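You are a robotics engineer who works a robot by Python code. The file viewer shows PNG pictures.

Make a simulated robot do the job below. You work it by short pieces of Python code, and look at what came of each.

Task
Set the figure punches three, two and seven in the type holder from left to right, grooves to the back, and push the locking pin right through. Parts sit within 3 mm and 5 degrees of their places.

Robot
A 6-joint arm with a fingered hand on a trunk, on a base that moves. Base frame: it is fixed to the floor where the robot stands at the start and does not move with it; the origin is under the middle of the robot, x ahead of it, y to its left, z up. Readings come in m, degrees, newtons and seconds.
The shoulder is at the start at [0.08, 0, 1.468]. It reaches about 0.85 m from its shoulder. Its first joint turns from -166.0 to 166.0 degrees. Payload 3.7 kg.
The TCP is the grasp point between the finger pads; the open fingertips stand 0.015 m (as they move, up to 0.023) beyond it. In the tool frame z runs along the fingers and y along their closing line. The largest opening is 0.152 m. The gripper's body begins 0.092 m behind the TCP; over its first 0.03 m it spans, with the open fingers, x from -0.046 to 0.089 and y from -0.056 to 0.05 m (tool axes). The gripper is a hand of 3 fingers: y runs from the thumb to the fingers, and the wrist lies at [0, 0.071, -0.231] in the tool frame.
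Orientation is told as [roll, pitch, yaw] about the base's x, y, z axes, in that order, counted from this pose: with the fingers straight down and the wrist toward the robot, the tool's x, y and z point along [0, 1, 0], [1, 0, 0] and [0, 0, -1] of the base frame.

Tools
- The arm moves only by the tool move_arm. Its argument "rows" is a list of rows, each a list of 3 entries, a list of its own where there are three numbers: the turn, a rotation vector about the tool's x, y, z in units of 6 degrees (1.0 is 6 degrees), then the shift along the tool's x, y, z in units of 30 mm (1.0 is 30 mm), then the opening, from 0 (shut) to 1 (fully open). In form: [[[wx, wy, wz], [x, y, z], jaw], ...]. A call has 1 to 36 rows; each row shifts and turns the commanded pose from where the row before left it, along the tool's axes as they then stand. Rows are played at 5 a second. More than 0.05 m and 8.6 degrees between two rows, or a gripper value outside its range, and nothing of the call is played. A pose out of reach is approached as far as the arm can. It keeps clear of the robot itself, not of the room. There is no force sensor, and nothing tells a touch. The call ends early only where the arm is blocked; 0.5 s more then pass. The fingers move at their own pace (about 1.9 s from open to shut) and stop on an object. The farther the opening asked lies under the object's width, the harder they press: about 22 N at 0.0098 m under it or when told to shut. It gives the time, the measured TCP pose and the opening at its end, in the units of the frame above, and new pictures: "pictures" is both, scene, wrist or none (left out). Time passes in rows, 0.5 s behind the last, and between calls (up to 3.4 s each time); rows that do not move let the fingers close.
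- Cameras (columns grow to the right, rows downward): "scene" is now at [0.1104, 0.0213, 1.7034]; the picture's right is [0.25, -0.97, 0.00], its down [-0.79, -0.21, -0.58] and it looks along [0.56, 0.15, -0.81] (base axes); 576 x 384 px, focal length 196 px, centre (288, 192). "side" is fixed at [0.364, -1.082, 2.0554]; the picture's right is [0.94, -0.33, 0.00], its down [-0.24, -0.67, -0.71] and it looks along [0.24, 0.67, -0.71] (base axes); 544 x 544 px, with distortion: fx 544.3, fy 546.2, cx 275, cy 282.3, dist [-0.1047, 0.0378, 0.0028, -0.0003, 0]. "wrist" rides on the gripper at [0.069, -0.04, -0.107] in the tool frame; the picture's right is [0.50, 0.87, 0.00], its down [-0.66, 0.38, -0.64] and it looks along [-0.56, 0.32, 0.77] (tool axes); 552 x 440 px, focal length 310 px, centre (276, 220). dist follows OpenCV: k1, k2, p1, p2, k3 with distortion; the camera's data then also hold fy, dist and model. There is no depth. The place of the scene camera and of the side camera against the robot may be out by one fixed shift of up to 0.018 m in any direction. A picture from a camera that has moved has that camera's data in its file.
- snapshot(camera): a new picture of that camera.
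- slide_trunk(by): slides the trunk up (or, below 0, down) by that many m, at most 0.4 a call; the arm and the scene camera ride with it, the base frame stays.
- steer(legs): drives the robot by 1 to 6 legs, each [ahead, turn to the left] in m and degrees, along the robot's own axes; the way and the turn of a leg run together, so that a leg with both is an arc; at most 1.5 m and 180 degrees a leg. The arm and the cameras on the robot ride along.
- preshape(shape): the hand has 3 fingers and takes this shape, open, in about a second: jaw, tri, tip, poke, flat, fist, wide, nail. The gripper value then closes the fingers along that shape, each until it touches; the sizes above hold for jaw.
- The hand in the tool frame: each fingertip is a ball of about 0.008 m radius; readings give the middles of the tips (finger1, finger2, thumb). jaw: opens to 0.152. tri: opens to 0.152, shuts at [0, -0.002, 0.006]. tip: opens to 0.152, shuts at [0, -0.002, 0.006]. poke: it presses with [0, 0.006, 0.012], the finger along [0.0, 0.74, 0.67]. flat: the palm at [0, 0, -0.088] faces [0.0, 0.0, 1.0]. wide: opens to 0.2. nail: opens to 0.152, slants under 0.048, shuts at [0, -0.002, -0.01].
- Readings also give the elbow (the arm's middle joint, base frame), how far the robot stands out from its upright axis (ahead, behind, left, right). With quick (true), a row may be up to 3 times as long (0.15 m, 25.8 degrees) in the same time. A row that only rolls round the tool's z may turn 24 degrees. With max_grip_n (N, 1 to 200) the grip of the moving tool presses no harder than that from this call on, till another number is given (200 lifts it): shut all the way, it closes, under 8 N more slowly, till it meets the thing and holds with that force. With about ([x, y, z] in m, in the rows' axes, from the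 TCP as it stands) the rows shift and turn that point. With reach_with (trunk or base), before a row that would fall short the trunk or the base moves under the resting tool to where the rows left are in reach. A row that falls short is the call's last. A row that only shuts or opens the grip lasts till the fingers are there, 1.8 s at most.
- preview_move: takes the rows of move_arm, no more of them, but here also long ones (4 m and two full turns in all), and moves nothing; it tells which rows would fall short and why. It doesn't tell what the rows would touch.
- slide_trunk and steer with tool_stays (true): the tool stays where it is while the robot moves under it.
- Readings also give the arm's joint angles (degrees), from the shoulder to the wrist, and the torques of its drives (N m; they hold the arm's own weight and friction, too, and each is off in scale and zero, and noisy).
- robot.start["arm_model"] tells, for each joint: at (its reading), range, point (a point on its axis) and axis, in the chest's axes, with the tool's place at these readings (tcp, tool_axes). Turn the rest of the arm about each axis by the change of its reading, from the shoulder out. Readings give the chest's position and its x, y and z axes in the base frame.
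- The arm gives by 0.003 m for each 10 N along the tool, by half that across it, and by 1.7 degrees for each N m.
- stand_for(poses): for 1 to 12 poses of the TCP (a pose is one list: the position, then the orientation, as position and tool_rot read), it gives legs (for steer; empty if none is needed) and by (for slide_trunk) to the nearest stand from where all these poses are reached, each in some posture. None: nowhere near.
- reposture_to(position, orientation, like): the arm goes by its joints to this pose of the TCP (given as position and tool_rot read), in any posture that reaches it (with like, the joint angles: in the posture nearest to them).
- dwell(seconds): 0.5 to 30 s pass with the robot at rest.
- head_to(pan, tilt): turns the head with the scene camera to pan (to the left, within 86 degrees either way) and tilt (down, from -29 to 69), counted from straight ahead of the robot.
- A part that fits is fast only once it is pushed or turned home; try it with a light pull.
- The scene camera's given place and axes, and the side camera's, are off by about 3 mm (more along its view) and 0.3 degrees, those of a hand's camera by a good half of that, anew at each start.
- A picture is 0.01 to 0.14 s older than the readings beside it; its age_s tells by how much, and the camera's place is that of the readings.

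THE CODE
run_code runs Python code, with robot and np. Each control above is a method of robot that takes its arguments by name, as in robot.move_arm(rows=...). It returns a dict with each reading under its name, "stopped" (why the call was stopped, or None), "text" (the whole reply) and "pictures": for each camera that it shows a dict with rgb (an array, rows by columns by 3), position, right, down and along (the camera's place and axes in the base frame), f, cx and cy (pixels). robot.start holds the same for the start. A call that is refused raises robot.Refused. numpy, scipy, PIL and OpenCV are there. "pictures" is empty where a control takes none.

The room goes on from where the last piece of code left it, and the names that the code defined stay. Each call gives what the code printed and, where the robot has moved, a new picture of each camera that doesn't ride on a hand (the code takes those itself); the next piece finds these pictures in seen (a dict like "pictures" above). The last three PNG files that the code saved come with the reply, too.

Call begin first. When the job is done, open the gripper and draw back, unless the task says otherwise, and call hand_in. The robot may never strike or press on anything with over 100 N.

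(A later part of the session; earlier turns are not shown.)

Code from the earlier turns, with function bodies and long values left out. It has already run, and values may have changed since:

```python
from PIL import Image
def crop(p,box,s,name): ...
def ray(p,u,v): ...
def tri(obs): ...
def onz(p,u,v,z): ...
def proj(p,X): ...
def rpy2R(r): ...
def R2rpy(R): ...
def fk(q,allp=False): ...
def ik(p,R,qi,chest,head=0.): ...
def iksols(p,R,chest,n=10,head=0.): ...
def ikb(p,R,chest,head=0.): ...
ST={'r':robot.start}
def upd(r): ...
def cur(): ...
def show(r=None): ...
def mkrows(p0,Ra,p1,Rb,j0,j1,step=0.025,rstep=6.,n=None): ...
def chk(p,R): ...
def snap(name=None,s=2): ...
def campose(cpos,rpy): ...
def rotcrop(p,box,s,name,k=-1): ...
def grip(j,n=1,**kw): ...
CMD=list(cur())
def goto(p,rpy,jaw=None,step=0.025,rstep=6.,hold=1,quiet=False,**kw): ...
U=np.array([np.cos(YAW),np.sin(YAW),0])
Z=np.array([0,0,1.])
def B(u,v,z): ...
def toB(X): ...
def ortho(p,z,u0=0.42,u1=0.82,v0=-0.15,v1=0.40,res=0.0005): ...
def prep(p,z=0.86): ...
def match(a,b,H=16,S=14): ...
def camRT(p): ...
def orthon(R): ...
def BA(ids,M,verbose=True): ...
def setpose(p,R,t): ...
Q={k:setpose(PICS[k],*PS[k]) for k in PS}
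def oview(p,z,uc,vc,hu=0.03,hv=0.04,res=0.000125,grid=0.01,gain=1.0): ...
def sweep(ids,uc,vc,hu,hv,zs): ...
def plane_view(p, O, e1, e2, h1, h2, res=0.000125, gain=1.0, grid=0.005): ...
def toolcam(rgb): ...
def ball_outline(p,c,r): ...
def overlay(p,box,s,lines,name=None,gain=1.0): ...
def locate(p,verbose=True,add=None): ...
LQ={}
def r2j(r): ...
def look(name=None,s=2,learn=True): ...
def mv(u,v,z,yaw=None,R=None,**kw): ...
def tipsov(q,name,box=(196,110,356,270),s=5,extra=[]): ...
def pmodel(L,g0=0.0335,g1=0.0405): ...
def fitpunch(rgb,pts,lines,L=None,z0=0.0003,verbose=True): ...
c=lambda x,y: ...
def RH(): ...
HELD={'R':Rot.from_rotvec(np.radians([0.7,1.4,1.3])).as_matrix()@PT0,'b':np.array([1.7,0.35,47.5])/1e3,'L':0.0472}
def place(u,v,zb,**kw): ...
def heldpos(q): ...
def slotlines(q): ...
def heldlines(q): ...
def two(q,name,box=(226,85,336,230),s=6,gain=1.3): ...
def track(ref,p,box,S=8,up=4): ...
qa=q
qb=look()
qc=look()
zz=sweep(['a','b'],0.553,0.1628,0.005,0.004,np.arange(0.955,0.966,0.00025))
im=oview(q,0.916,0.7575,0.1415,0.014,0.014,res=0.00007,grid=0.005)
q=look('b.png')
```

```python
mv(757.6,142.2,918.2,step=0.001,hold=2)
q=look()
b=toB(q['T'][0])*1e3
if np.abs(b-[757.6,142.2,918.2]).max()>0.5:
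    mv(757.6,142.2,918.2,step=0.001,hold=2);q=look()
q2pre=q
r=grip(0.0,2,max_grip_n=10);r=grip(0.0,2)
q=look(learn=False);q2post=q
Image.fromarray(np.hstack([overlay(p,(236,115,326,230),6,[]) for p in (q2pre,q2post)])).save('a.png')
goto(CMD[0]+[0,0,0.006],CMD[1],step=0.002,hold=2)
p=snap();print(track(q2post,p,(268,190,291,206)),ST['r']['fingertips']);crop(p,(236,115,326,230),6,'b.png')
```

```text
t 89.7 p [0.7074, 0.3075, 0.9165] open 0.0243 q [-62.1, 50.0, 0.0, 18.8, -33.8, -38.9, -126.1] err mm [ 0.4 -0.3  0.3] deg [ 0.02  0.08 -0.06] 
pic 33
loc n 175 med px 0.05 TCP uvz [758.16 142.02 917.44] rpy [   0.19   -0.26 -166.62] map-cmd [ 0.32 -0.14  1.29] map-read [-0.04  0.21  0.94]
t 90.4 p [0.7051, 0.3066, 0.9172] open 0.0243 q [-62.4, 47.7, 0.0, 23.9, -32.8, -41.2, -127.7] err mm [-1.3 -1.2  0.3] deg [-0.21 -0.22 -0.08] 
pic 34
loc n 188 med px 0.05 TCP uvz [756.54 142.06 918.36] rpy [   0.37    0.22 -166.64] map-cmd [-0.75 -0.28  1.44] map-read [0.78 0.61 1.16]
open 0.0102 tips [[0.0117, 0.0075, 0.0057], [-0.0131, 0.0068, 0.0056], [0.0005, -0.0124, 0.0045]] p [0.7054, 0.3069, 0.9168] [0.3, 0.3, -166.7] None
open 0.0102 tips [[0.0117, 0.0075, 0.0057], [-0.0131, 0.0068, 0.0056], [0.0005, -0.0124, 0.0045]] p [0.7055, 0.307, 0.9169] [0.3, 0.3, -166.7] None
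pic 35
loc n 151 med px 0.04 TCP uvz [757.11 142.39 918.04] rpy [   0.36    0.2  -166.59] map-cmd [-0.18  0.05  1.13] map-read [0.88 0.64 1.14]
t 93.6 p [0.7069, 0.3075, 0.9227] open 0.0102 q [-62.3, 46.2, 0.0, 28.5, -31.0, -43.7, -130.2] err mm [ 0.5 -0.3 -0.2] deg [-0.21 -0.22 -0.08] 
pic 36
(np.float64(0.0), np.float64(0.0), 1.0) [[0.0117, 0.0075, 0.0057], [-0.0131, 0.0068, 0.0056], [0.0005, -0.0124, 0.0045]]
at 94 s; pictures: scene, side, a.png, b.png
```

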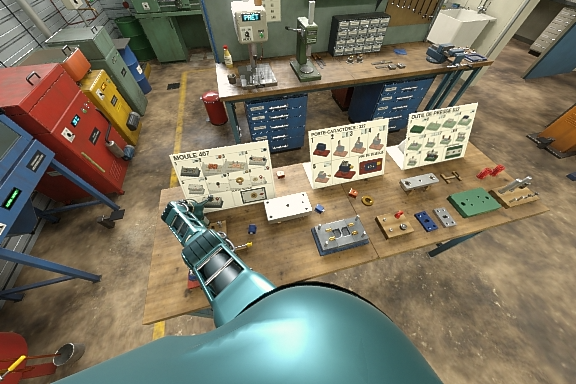

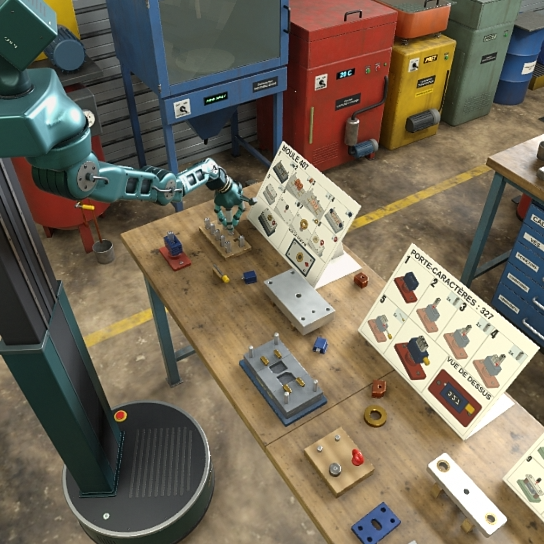

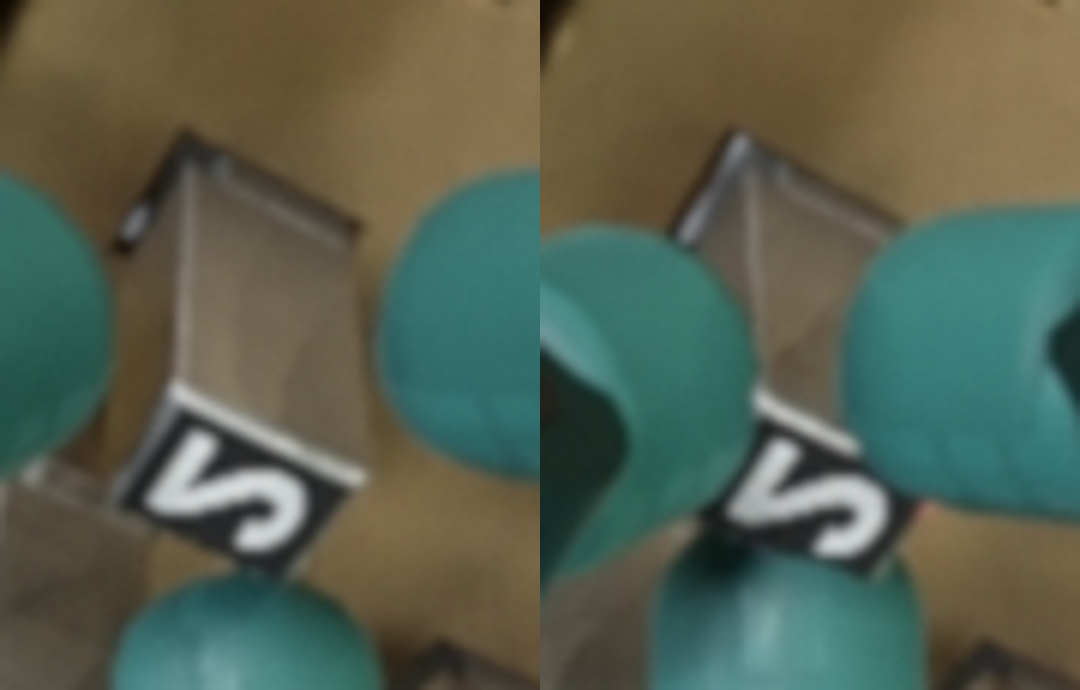

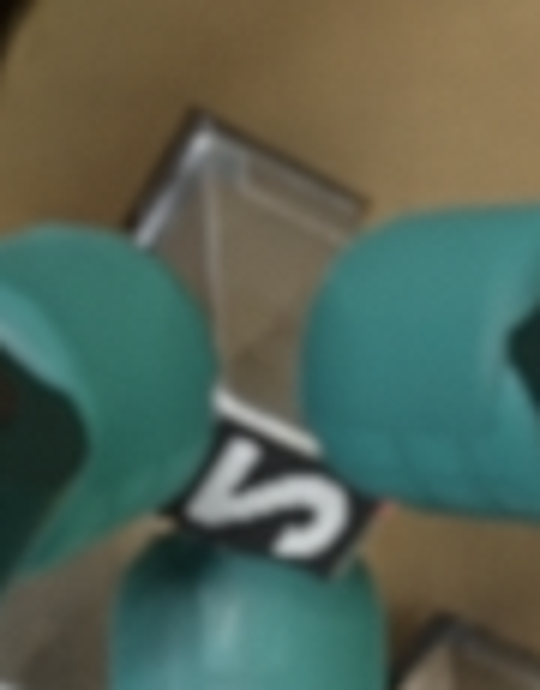

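```python
goto(CMD[0]+[0,0,0.014],CMD[1],step=0.003,hold=0)
goto(CMD[0]+[0,0,0.085],CMD[1],step=0.010,hold=1)
p=snap();print(track(q2post,p,(268,190,291,206)))
mv(640,141,1026,step=0.012,hold=2)
q=look();print(track(q2post,q,(268,190,291,206)),ST['r']['fingertips']);overlay(q,(236,110,326,230),8,[],'a.png',gain=1.2);q2h=q
```

```text
t 95.1 p [0.706, 0.3077, 0.9367] open 0.011 q [-62.4, 43.5, 0.0, 37.2, -28.2, -49.0, -134.3] err mm [-0.4 -0.1 -0.2] deg [-0.21 -0.22 -0.08] 
t 97.6 p [0.7069, 0.3069, 1.0217] open 0.011 q [-62.3, 40.6, 0.0, 61.5, -22.5, -68.5, -145.0] err mm [ 0.5 -0.9 -0.2] deg [-0.21 -0.22 -0.08] 
pic 37
(np.float64(0.0), np.float64(0.5), 0.99)
t 100.5 p [0.5915, 0.2819, 1.0264] open 0.0121 q [-70.8, 23.8, 0.0, 93.0, -25.3, -84.9, -143.2] err mm [-1.5  1.1  1.8] deg [ 0.13 -0.27 -0.02] 
pic 38
loc n 302 med px 0.07 TCP uvz [ 640.19  141.69 1025.74] rpy [  -0.38    0.15 -166.67] map-cmd [-0.56  0.41  1.19] map-read [ 0.68 -1.04 -0.66]
(np.float64(0.0), np.float64(0.75), 0.98) [[0.0128, 0.0072, 0.0052], [-0.0131, 0.0068, 0.0056], [0.0005, -0.0124, 0.0045]]
at 100 s; pictures: scene, side, a.png
```

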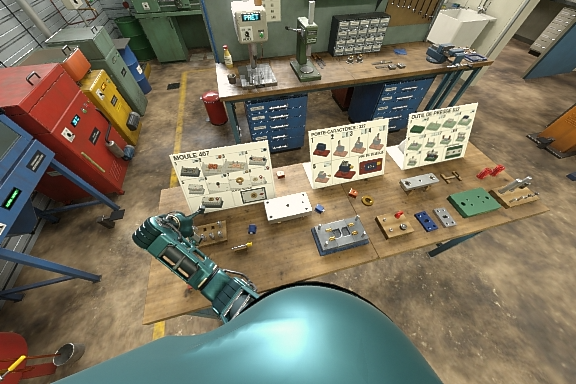

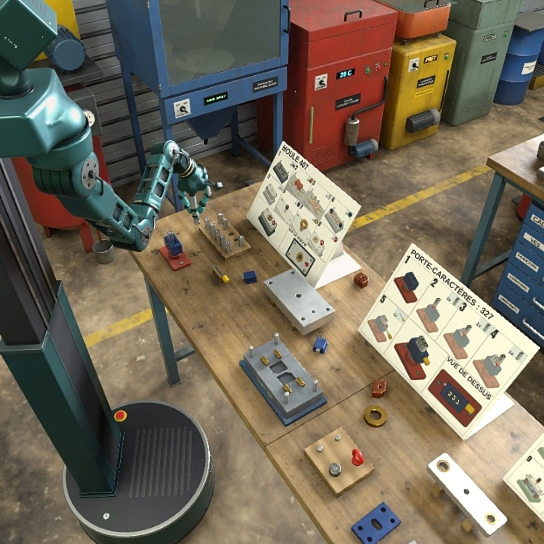

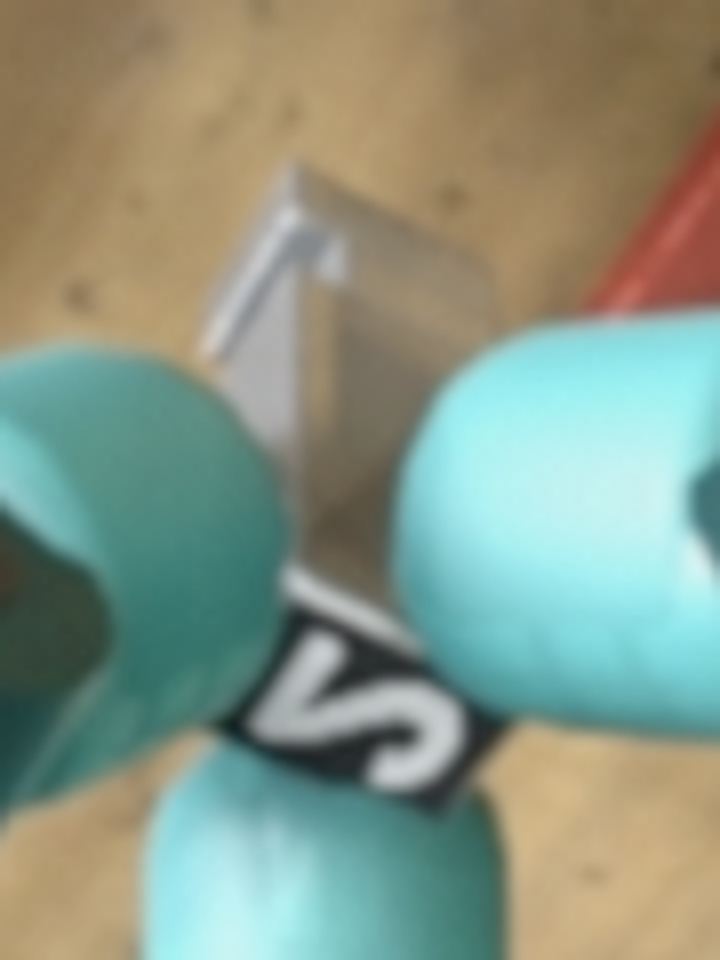

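```python
def sweepq(qs,uc,vc,hu,hv,zs):
    for i,q in enumerate(qs): Q['t%d'%i]=q
    r=sweep(['t%d'%i for i in range(len(qs))],uc,vc,hu,hv,zs)
    for i in range(len(qs)): Q.pop('t%d'%i)
    return r
print(sweepq([LQ[26],LQ[27],LQ[28],LQ[29]],0.553,0.1628,0.005,0.004,np.arange(0.958,0.966,0.0001)))
print(sweepq([LQ[26],LQ[28]],0.553,0.1628,0.005,0.004,np.arange(0.958,0.966,0.0001)))
print(sweepq([LQ[14],LQ[30],LQ[31],LQ[34],Q[2]],0.7575,0.142,0.005,0.004,np.arange(0.912,0.92,0.0001)))
print(sweepq([LQ[14],LQ[31],LQ[34]],0.7575,0.0708,0.005,0.004,np.arange(0.912,0.92,0.0001)))
pts=[((0,0,0),c(366,716),.5),((7.7,-5.7,-0.3),c(288,572),.7),((7.7,-5.7,-99),c(295,163),.5),((-7.7,-5.7,-99),c(490,270),.7)]
lines=[((7.7,-5.7,0),(7.7,-5.7,-40),c(297,320),.3),((7.7,-5.7,0),(7.7,-5.7,-40),c(299,540),.3),((8,-6,-33.5),(-8,-6,-33.5),c(345,283),.5),((8,-6,-33.5),(-8,-6,-33.5),c(455,340),.6),
 ((8,-5.7,-.3),(-8,-5.7,-.3),c(330,603),.3),((8,-5.7,-.3),(-8,-5.7,-.3),c(400,637),.3),((-8,-5.6,0),(-8,-5.6,-40),c(493,305),.5),((8,-6,-99),(8,6,-99),c(225,280),.5)]
for z0 in (0.002,0.001):
    R_,t_,L_,cam=fitpunch(q2h['rgb'],pts,lines,L=0.0475,z0=z0)
overlay(cam,(236,110,326,230),8,[proj(cam,m@R_.T+t_) for m in pmodel(L_)],'a.png');
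```

```text
(np.float64(0.9621999999999995), np.float64(0.9879272487610647))
(np.float64(0.9621999999999995), np.float64(0.9941906592618177))
(np.float64(0.9160999999999996), np.float64(0.9486706631668472))
(np.float64(0.9156999999999996), np.float64(0.980907593270202))
top [0.49 2.05 2.09] rot deg [1.59 2.09 0.68] L 47.5 bottom [ 2.22  0.75 49.54] res [-0.3  0.8  1.4  2.2  0.6 -0.2  0.4 -0.2  0.1  1.3 -1.1 -1.2  0.9  1.1 -1.4 -1.4  0.2  0.   0.3  0.4  0.1]
top [1.03 1.73 1.12] rot deg [1.47 1.85 0.77] L 47.5 bottom [ 2.57  0.52 48.58] res [-0.2  1.1  1.4  2.1  0.6 -0.2  0.5 -0.   0.1  1.3 -1.1 -1.2  1.   1.1 -1.6 -1.5  0.3  0.   0.3  0.3  0.1]
at 100 s; pictures: a.png
```

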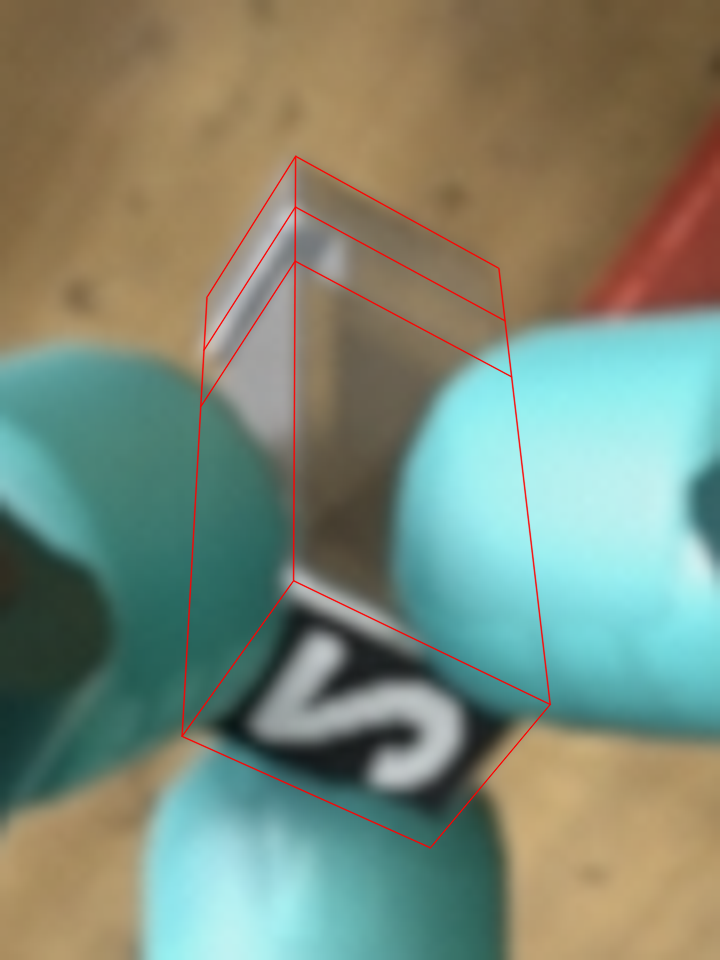

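```python
Image.fromarray(np.hstack([plane_view(LQ[i],B(0.5529,0.1566,0.9372),U,Z,0.014,0.033,res=0.0001,gain=2.2) for i in (25,26,27,29)])).save('a.png')
```

```text
at 100 s; pictures: a.png
```

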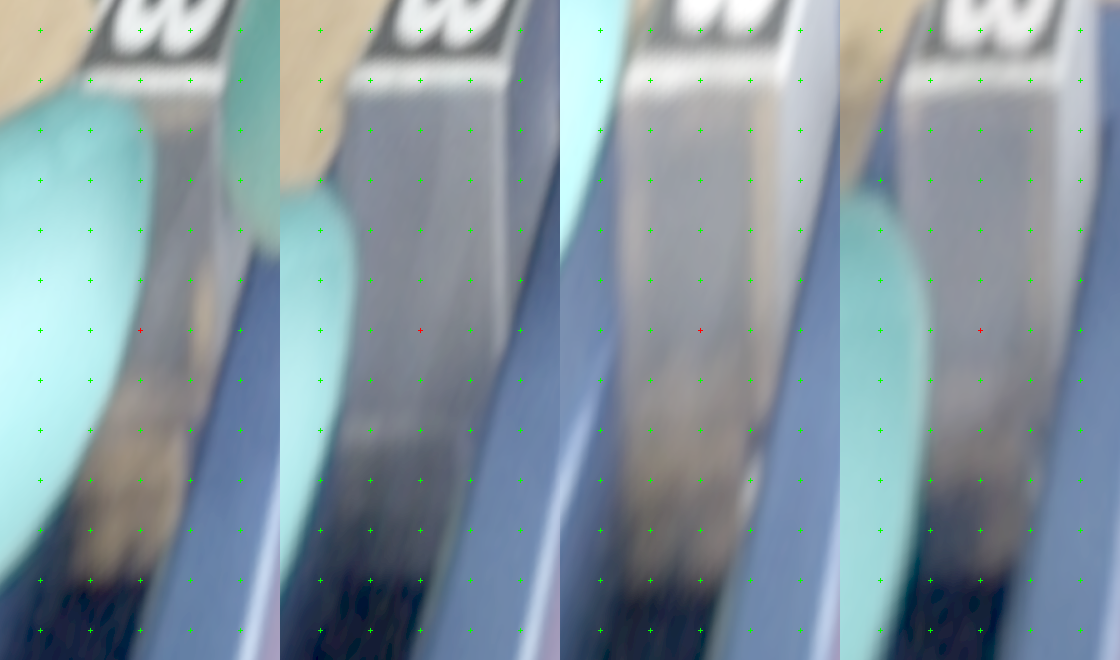

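```python
def pmodel(L,g0=0.035,g1=0.0415):
    a,b=0.008,0.006
    rect=lambda z:np.array([[a,b,z],[a,-b,z],[-a,-b,z],[-a,b,z],[a,b,z]])
    return [rect(0),rect(-L)[:3],rect(-g0)[:3],rect(-g1)[:3]]+[np.array([[x,y,0],[x,y,-L]]) for x,y in [(a,b),(a,-b),(-a,-b)]]
pts=[((0,0,0),c(366,716),.5),((7.7,-5.7,-99),c(295,163),.5),((-7.7,-5.7,-99),c(490,270),.7)]
lines=[((7.7,-5.7,0),(7.7,-5.7,-40),c(297,320),.3),((7.7,-5.7,0),(7.7,-5.7,-40),c(299,540),.3),((8,-6,-35),(-8,-6,-35),c(345,283),.7),((8,-6,-35),(-8,-6,-35),c(455,340),.7),
 ((8,-5.7,-.3),(-8,-5.7,-.3),c(330,603),.3),((8,-5.7,-.3),(-8,-5.7,-.3),c(400,637),.3),((-8,-5.6,0),(-8,-5.6,-40),c(493,305),.5),((8,-6,-99),(8,6,-99),c(225,280),.5)]
R_,t_,L_,cam=fitpunch(q2h['rgb'],pts,lines,L=0.0497,z0=0.0012)
HELD.update(R=R_,b=t_+R_@[0,0,-0.05],L=0.05)
place(553.0,146,972,step=0.012,hold=1)
q=look();heldpos(q)
place(553.0,147.5,944,step=0.005,hold=2)
q=look('b.png');heldpos(q);two(q,'a.png');print(track(q2h,q,(268,190,291,206)),track(q2h,q,(265,130,283,147)))
```

```text
top [0.79 2.02 1.34] rot deg [1.03 0.85 0.4 ] L 49.7 bottom [ 1.53  1.13 51.03] res [ 0.4  1.8  0.5 -0.   0.  -0.3 -0.   0.8 -0.8 -1.   0.5  0.7 -1.  -1.1  0.4  0.   0.2  0.1  0.1]
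t 102.8 p [0.5074, 0.2683, 1.0231] open 0.0111 q [-79.7, 15.5, 0.0, 106.0, -28.4, -93.1, -138.5] err mm [-1.5  1.6  1. ] deg [ 0.03 -0.17 -0.24] 
pic 39
loc n 344 med px 0.07 TCP uvz [ 555.04  147.95 1022.91] rpy [  -0.8    -1.04 -166.2 ] map-cmd [-0.56  1.55  0.77] map-read [ 0.54 -0.3  -0.19]
  bottom uvz [552.99 147.1  971.59] tilt(u,v,z) [-0.05  0.01 -0.16]
t 104.9 p [0.5077, 0.2685, 0.9956] open 0.011 q [-79.6, 13.9, 0.0, 101.9, -28.3, -88.1, -135.9] err mm [-1.1  1.4  1.1] deg [-0.02 -0.16 -0.41] 
pic 40
loc n 329 med px 0.07 TCP uvz [556.08 147.53 995.42] rpy [  -0.83   -1.12 -166.19] map-cmd [0.5  0.77 0.88] map-read [ 1.25 -0.85 -0.18]
  bottom uvz [553.97 146.7  944.11] tilt(u,v,z) [-0.02  0.09 -0.15]
(np.float64(0.0), np.float64(-0.25), 0.99) (np.float64(3.0), np.float64(-3.5), 0.55)
at 105 s; pictures: scene, side, b.png, a.png
```

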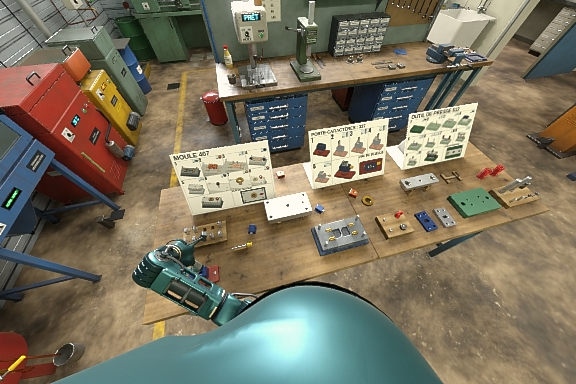

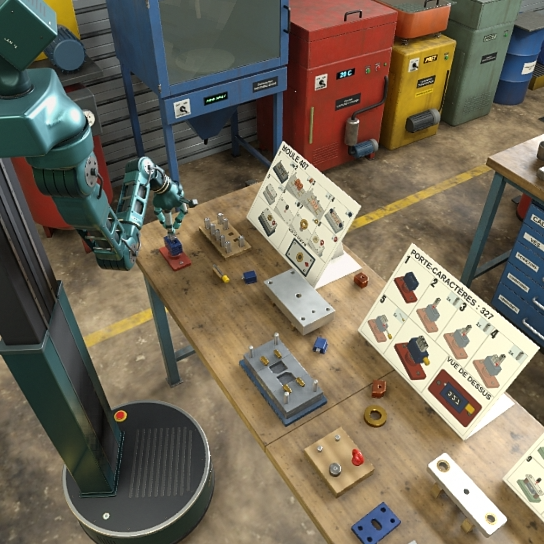

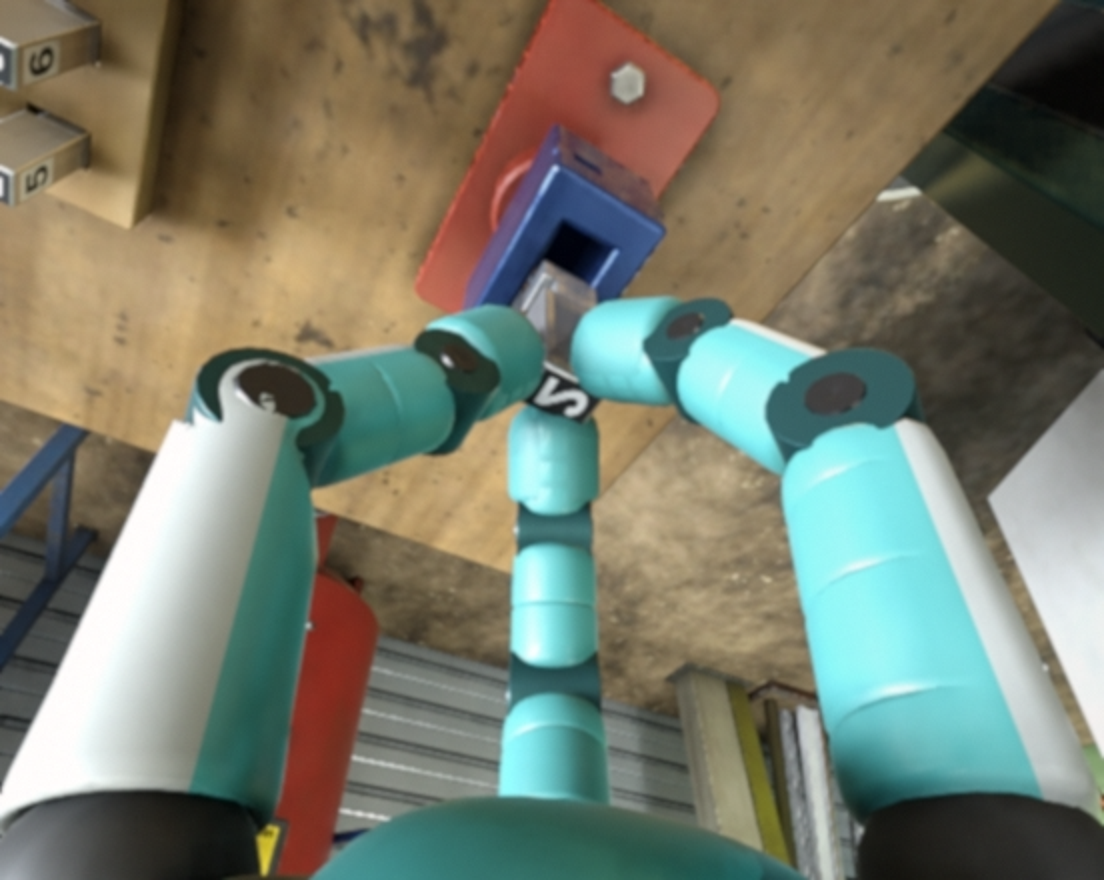

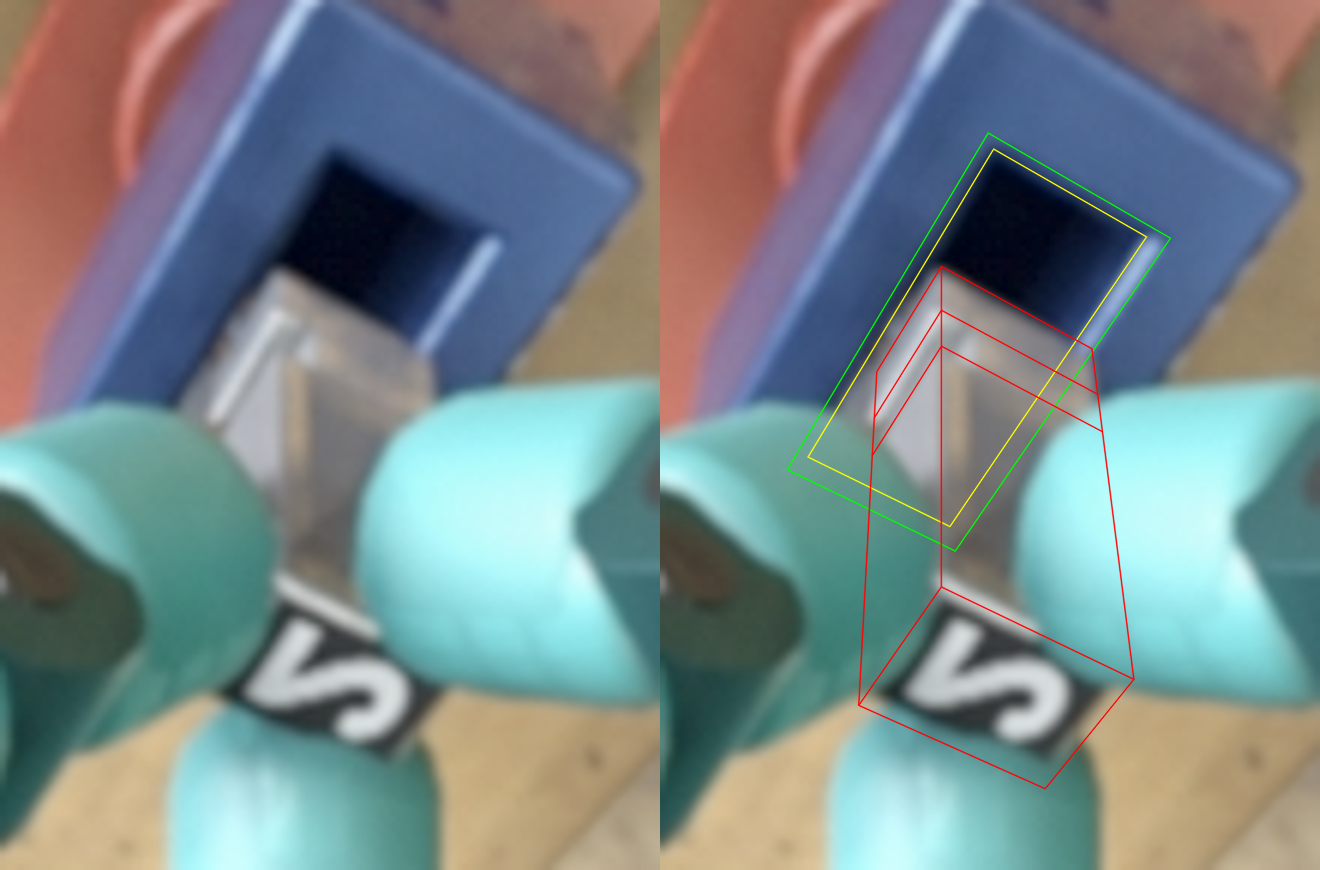

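```python
DB2=(268,190,291,206)
place(553.0,148.0,937,step=0.002,hold=2)
q=look();heldpos(q);print(track(q2h,q,DB2));two(q,'a.png')
place(553.0,148.5,931.5,step=0.002,hold=2)
q=look();heldpos(q);print(track(q2h,q,DB2),ST['r']['joint torques']);two(q,'b.png')
```

```text
t 106.6 p [0.5062, 0.2681, 0.9879] open 0.0114 q [-79.7, 13.3, 0.0, 100.9, -28.1, -86.6, -135.5] err mm [-1.3 -0.   0.5] deg [-0.06 -0.09 -0.06] 
pic 41
loc n 319 med px 0.07 TCP uvz [554.52 147.89 987.65] rpy [  -0.81   -1.15 -165.67] map-cmd [-0.01 -0.15  0.21] map-read [ 1.25 -0.43 -0.25]
  bottom uvz [552.39 147.03 936.34] tilt(u,v,z) [-0.04  0.12  0.37]
(np.float64(-0.25), np.float64(0.0), 1.0)
t 108.1 p [0.5068, 0.269, 0.9834] open 0.0115 q [-79.9, 13.5, 0.0, 99.8, -28.5, -86.0, -134.5] err mm [-0.9 -0.6  0.8] deg [-0.1  -0.08 -0.19] 
pic 42
loc n 322 med px 0.07 TCP uvz [555.35 149.85 983.99] rpy [  -0.81   -1.11 -166.17] map-cmd [0.31 0.39 1.38] map-read [1.29 0.78 0.59]
  bottom uvz [553.25 149.01 932.67] tilt(u,v,z) [-0.04  0.08 -0.13]
(np.float64(-0.25), np.float64(0.0), 0.99) [1.65, 12.11, 1.08, 11.35, -0.65, 0.69, 0.27]
at 108 s; pictures: scene, side, a.png, b.png
```

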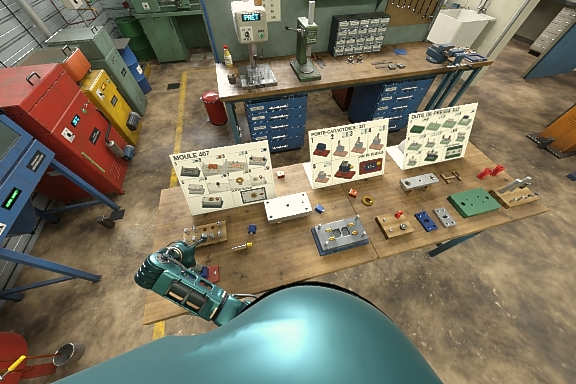

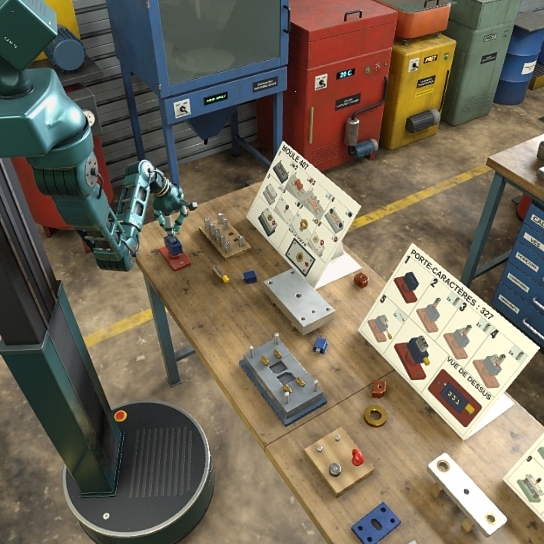

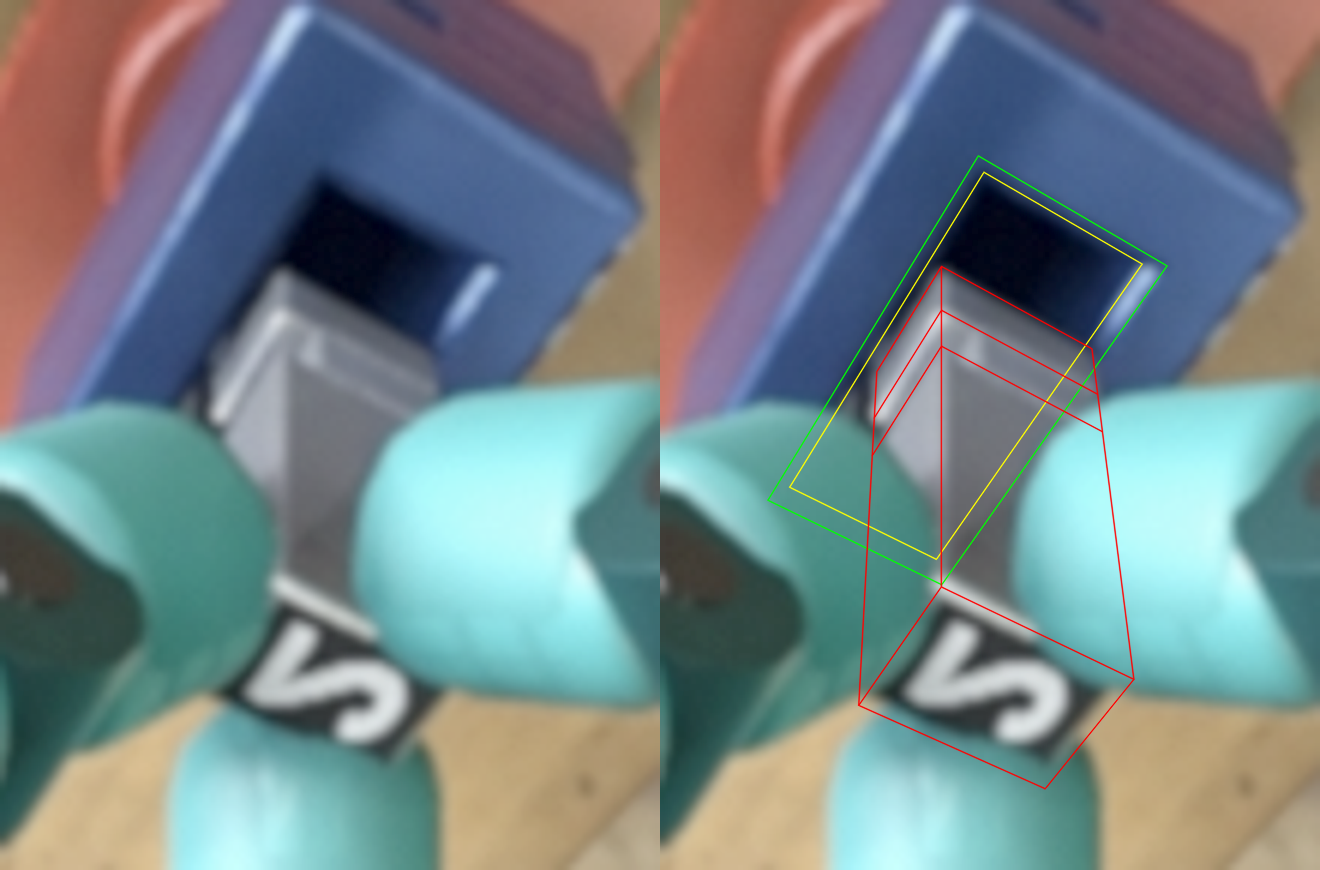

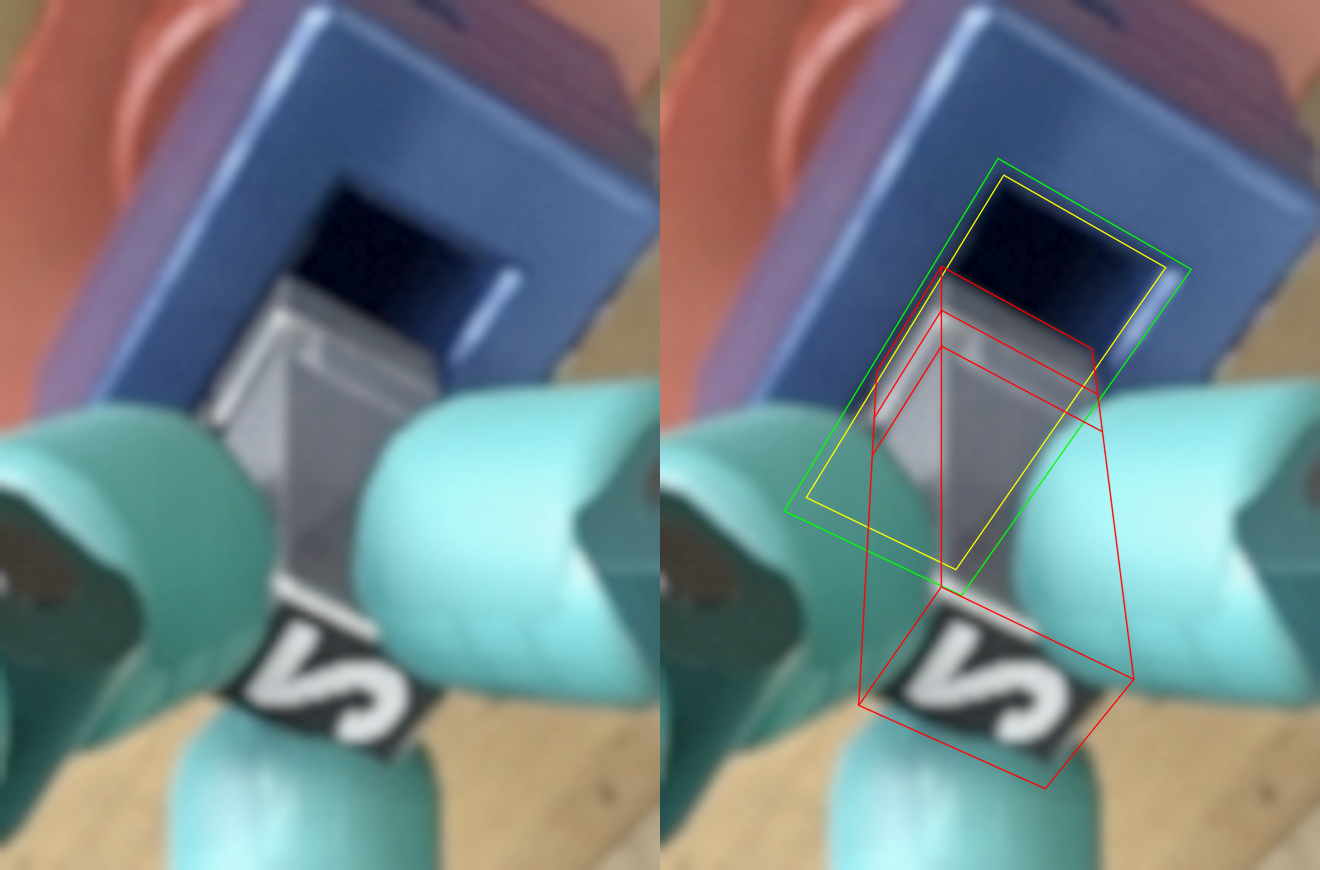

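```python
F2=(258,228,296,268)
place(553.1,150.0,928,step=0.0015,hold=2)
q=look();heldpos(q);print(track(q2h,q,DB2),track(LQ[42],q,F2),ST['r']['joint torques'],ST['r']['fingertips'])
place(553.1,150.4,926,step=0.001,hold=2)
q=look();heldpos(q);print(track(q2h,q,DB2),track(LQ[42],q,F2),ST['r']['joint torques'],ST['r']['fingertips']);two(q,'a.png',box=(226,100,336,260),s=5.5)
```

```text
t 109.8 p [0.5075, 0.2703, 0.9787] open 0.0118 q [-79.9, 13.4, 0.0, 98.9, -28.5, -85.1, -134.0] err mm [ 0.3 -0.2  0.8] deg [-0.16 -0.01 -0.32] 
pic 43
loc n 304 med px 0.08 TCP uvz [555.61 150.15 978.95] rpy [  -0.82   -1.12 -166.17] map-cmd [ 0.78 -0.27  1.01] map-read [ 0.57 -0.03  0.25]
  bottom uvz [553.49 149.31 927.63] tilt(u,v,z) [-0.04  0.09 -0.12]
(np.float64(0.0), np.float64(0.0), 1.0) (np.float64(0.0), np.float64(0.5), 1.0) [1.43, 12.63, 1.35, 11.63, -0.68, 0.61, 0.27] [[0.0128, 0.0072, 0.0052], [-0.0117, 0.0074, 0.0048], [0.0005, -0.0124, 0.0045]]
t 111.1 p [0.5069, 0.2704, 0.9771] open 0.0115 q [-80.0, 13.3, 0.0, 98.6, -28.6, -84.9, -133.7] err mm [ 0.4 -1.   0.8] deg [-0.22  0.07 -0.44] 
pic 44
loc n 299 med px 0.09 TCP uvz [554.82 150.68 977.29] rpy [  -0.81   -1.09 -166.17] map-cmd [ 0.48 -0.8   0.98] map-read [0.35 0.27 0.19]
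  bottom uvz [552.73 149.84 925.97] tilt(u,v,z) [-0.04  0.06 -0.13]
(np.float64(0.0), np.float64(0.0), 1.0) (np.float64(0.0), np.float64(0.0), 1.0) [0.99, 12.38, 0.63, 11.09, -0.62, 0.65, 0.23] [[0.0128, 0.0072, 0.0052], [-0.0118, 0.0073, 0.0053], [0.0005, -0.0124, 0.0045]]
at 111 s; pictures: scene, side, a.png
```

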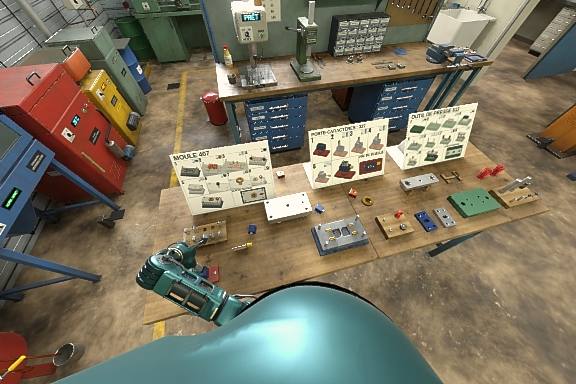

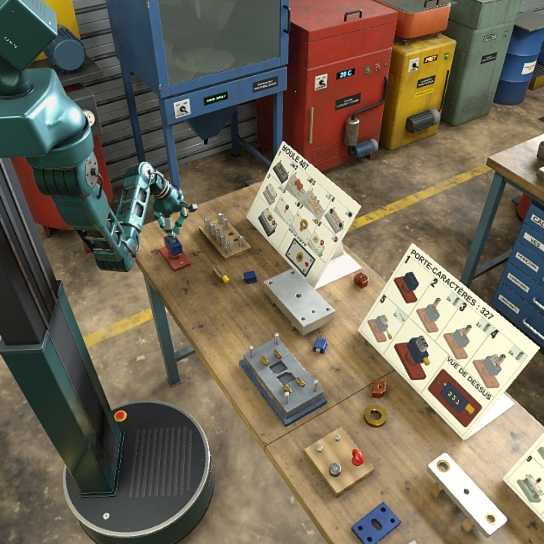

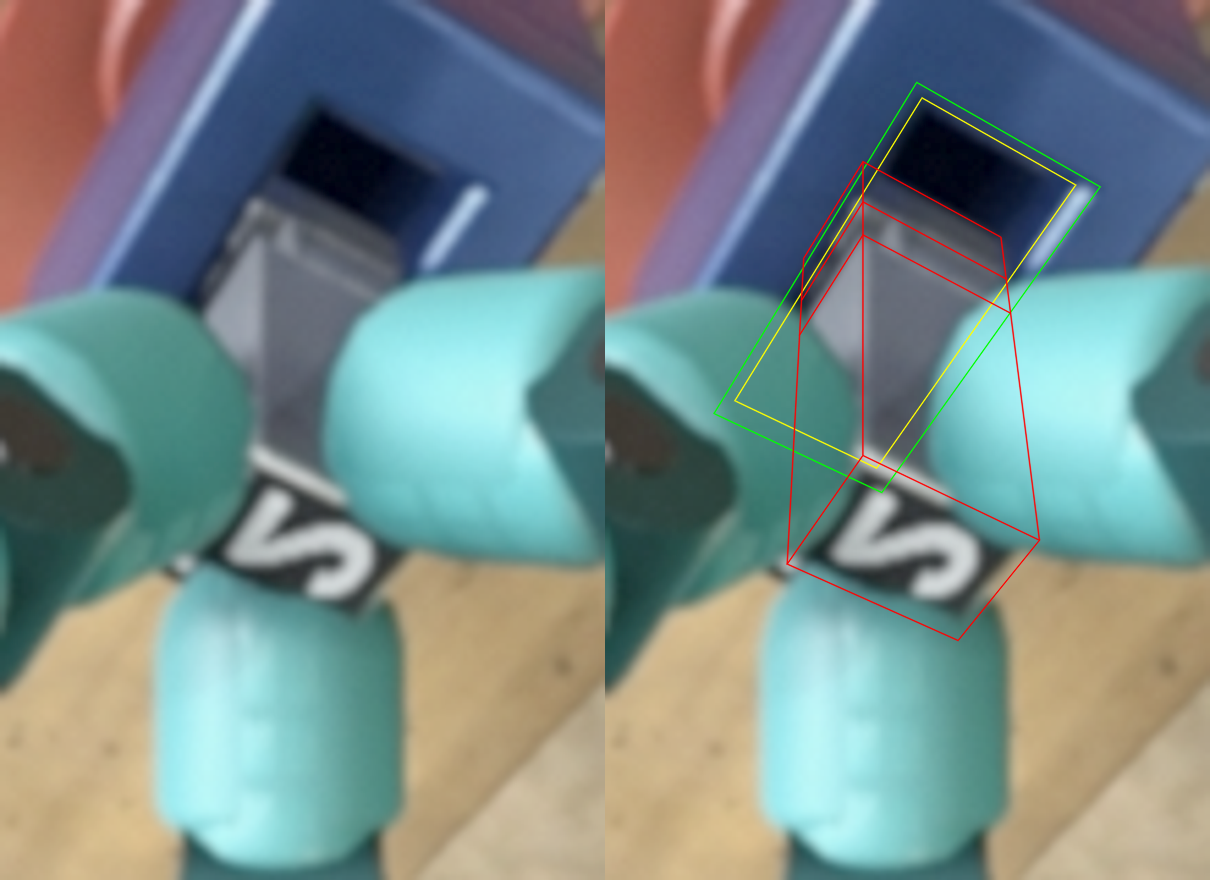

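```python
place(553.2,150.8,925,step=0.001,hold=2)
q=look();heldpos(q);print(track(q2h,q,DB2),track(LQ[42],q,F2),track(LQ[44],q,(268,134,292,152)),ST['r']['joint torques'],ST['r']['fingertips']);two(q,'a.png',box=(226,100,336,260),s=5.5)
```

```text
t 112.4 p [0.5065, 0.2719, 0.975] open 0.0115 q [-80.1, 13.2, 0.0, 98.5, -28.6, -84.3, -133.6] err mm [-0.2 -0.5 -0.3] deg [ 0.04  0.09 -0.28] 
pic 45
loc n 318 med px 0.09 TCP uvz [555.43 151.94 976.56] rpy [  -0.99   -0.81 -165.9 ] map-cmd [ 0.68 -0.47  1.22] map-read [ 1.01 -0.02  1.56]
  bottom uvz [553.6  151.25 925.23] tilt(u,v,z) [ 0.14 -0.22  0.14]
(np.float64(0.0), np.float64(0.0), 1.0) (np.float64(0.0), np.float64(0.0), 1.0) (np.float64(1.25), np.float64(-0.25), 0.93) [1.47, 13.14, 0.3, 10.73, -0.71, 0.79, 0.28] [[0.0128, 0.0072, 0.0052], [-0.0118, 0.0073, 0.0053], [0.0005, -0.0124, 0.0045]]
at 112 s; pictures: scene, side, a.png
```

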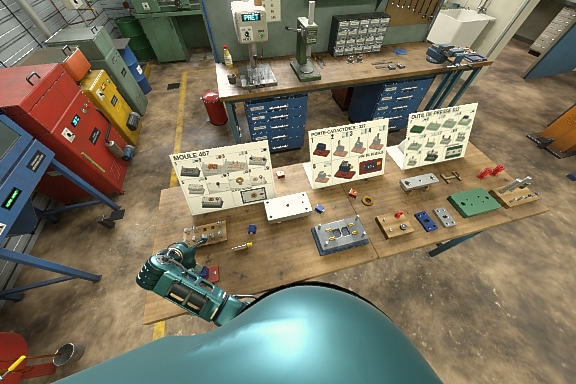

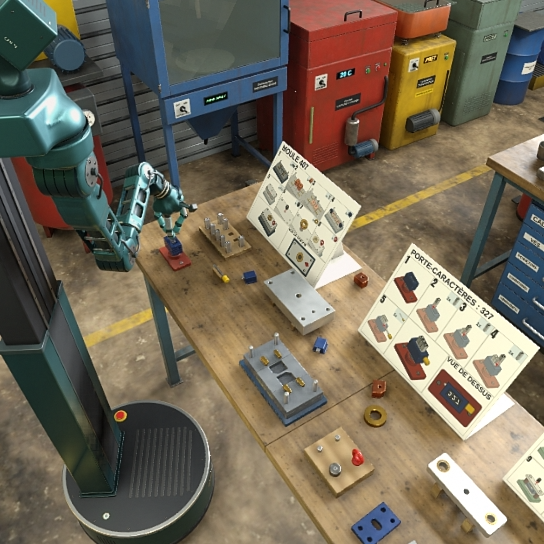

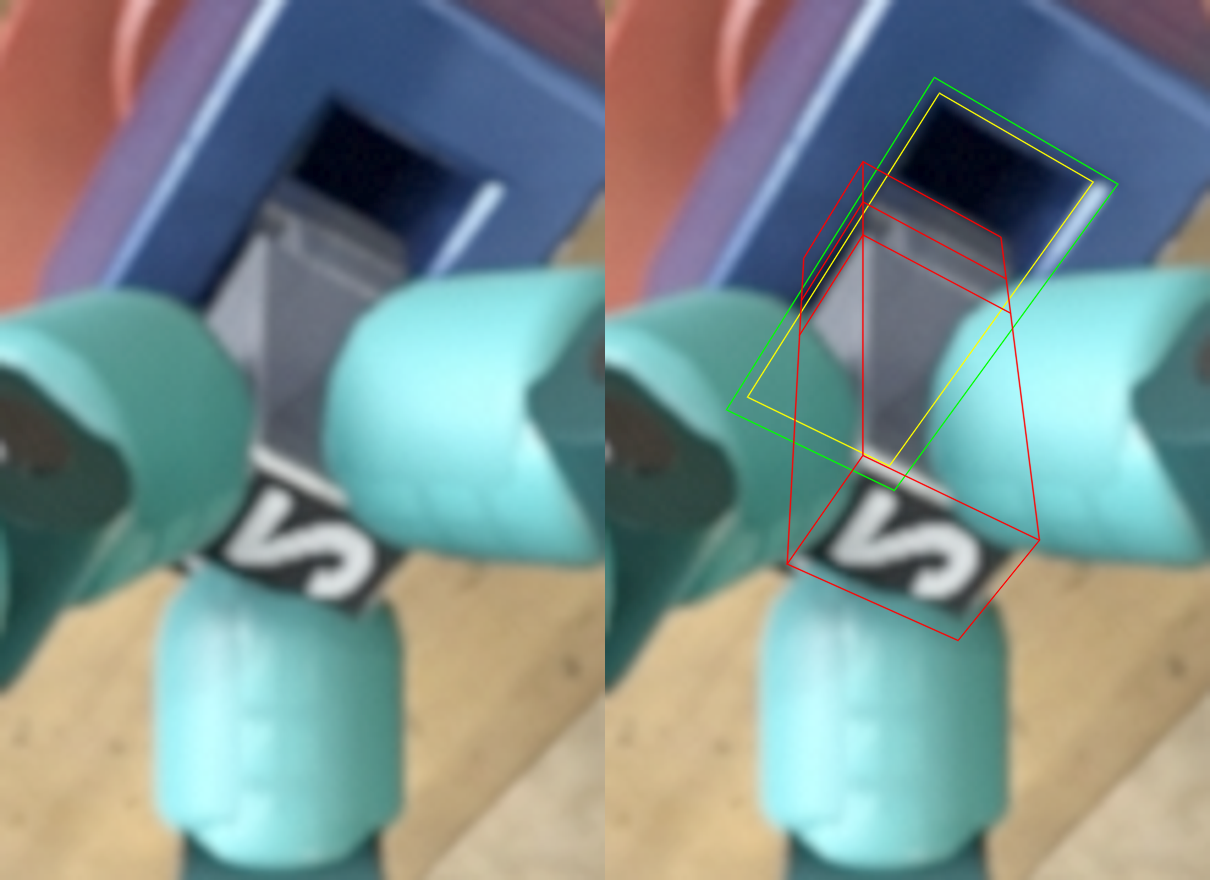

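```python
ims=[]
for j in (0.068,0.09,0.112,0.14):
    grip(j,2);p=snap();ims.append(overlay(p,(236,115,326,245),3.6,[],gain=1.3))
Image.fromarray(np.hstack(ims)).save('a.png')
q=locate(p)
Image.fromarray(oview(q,0.9622,0.553,0.155,0.02,0.028,res=0.0001,grid=0.005,gain=1.3)).save('b.png')
```

```text
open 0.0114 tips [[0.0118, 0.007, 0.0061], [-0.0118, 0.0073, 0.0053], [-0.0006, -0.0131, 0.0061]] p [0.5066, 0.272, 0.9749] [-1.1, -0.9, -165.9] None
pic 46
open 0.0146 tips [[0.0132, 0.0075, 0.005], [-0.0123, 0.0078, 0.0072], [0.0003, -0.0135, 0.0058]] p [0.5065, 0.2719, 0.9753] [-1.1, -0.9, -165.9] None
pic 47
open 0.0178 tips [[0.0149, 0.0078, 0.0071], [-0.0151, 0.0095, 0.0056], [0.0001, -0.0164, 0.0057]] p [0.5065, 0.272, 0.9752] [-1.1, -0.9, -165.9] None
pic 48
open 0.0221 tips [[0.016, 0.0094, 0.0061], [-0.017, 0.0093, 0.0072], [-0.0006, -0.019, 0.0061]] p [0.5065, 0.2719, 0.9752] [-1.1, -0.9, -165.9] None
pic 49
loc n 331 med px 0.08 TCP uvz [555.43 151.98 976.76] rpy [  -1.    -0.8 -165.9] map-cmd [ 0.67 -0.43  1.41] map-read [1.01 0.02 1.56]
at 115 s; pictures: scene, side, a.png, b.png
```

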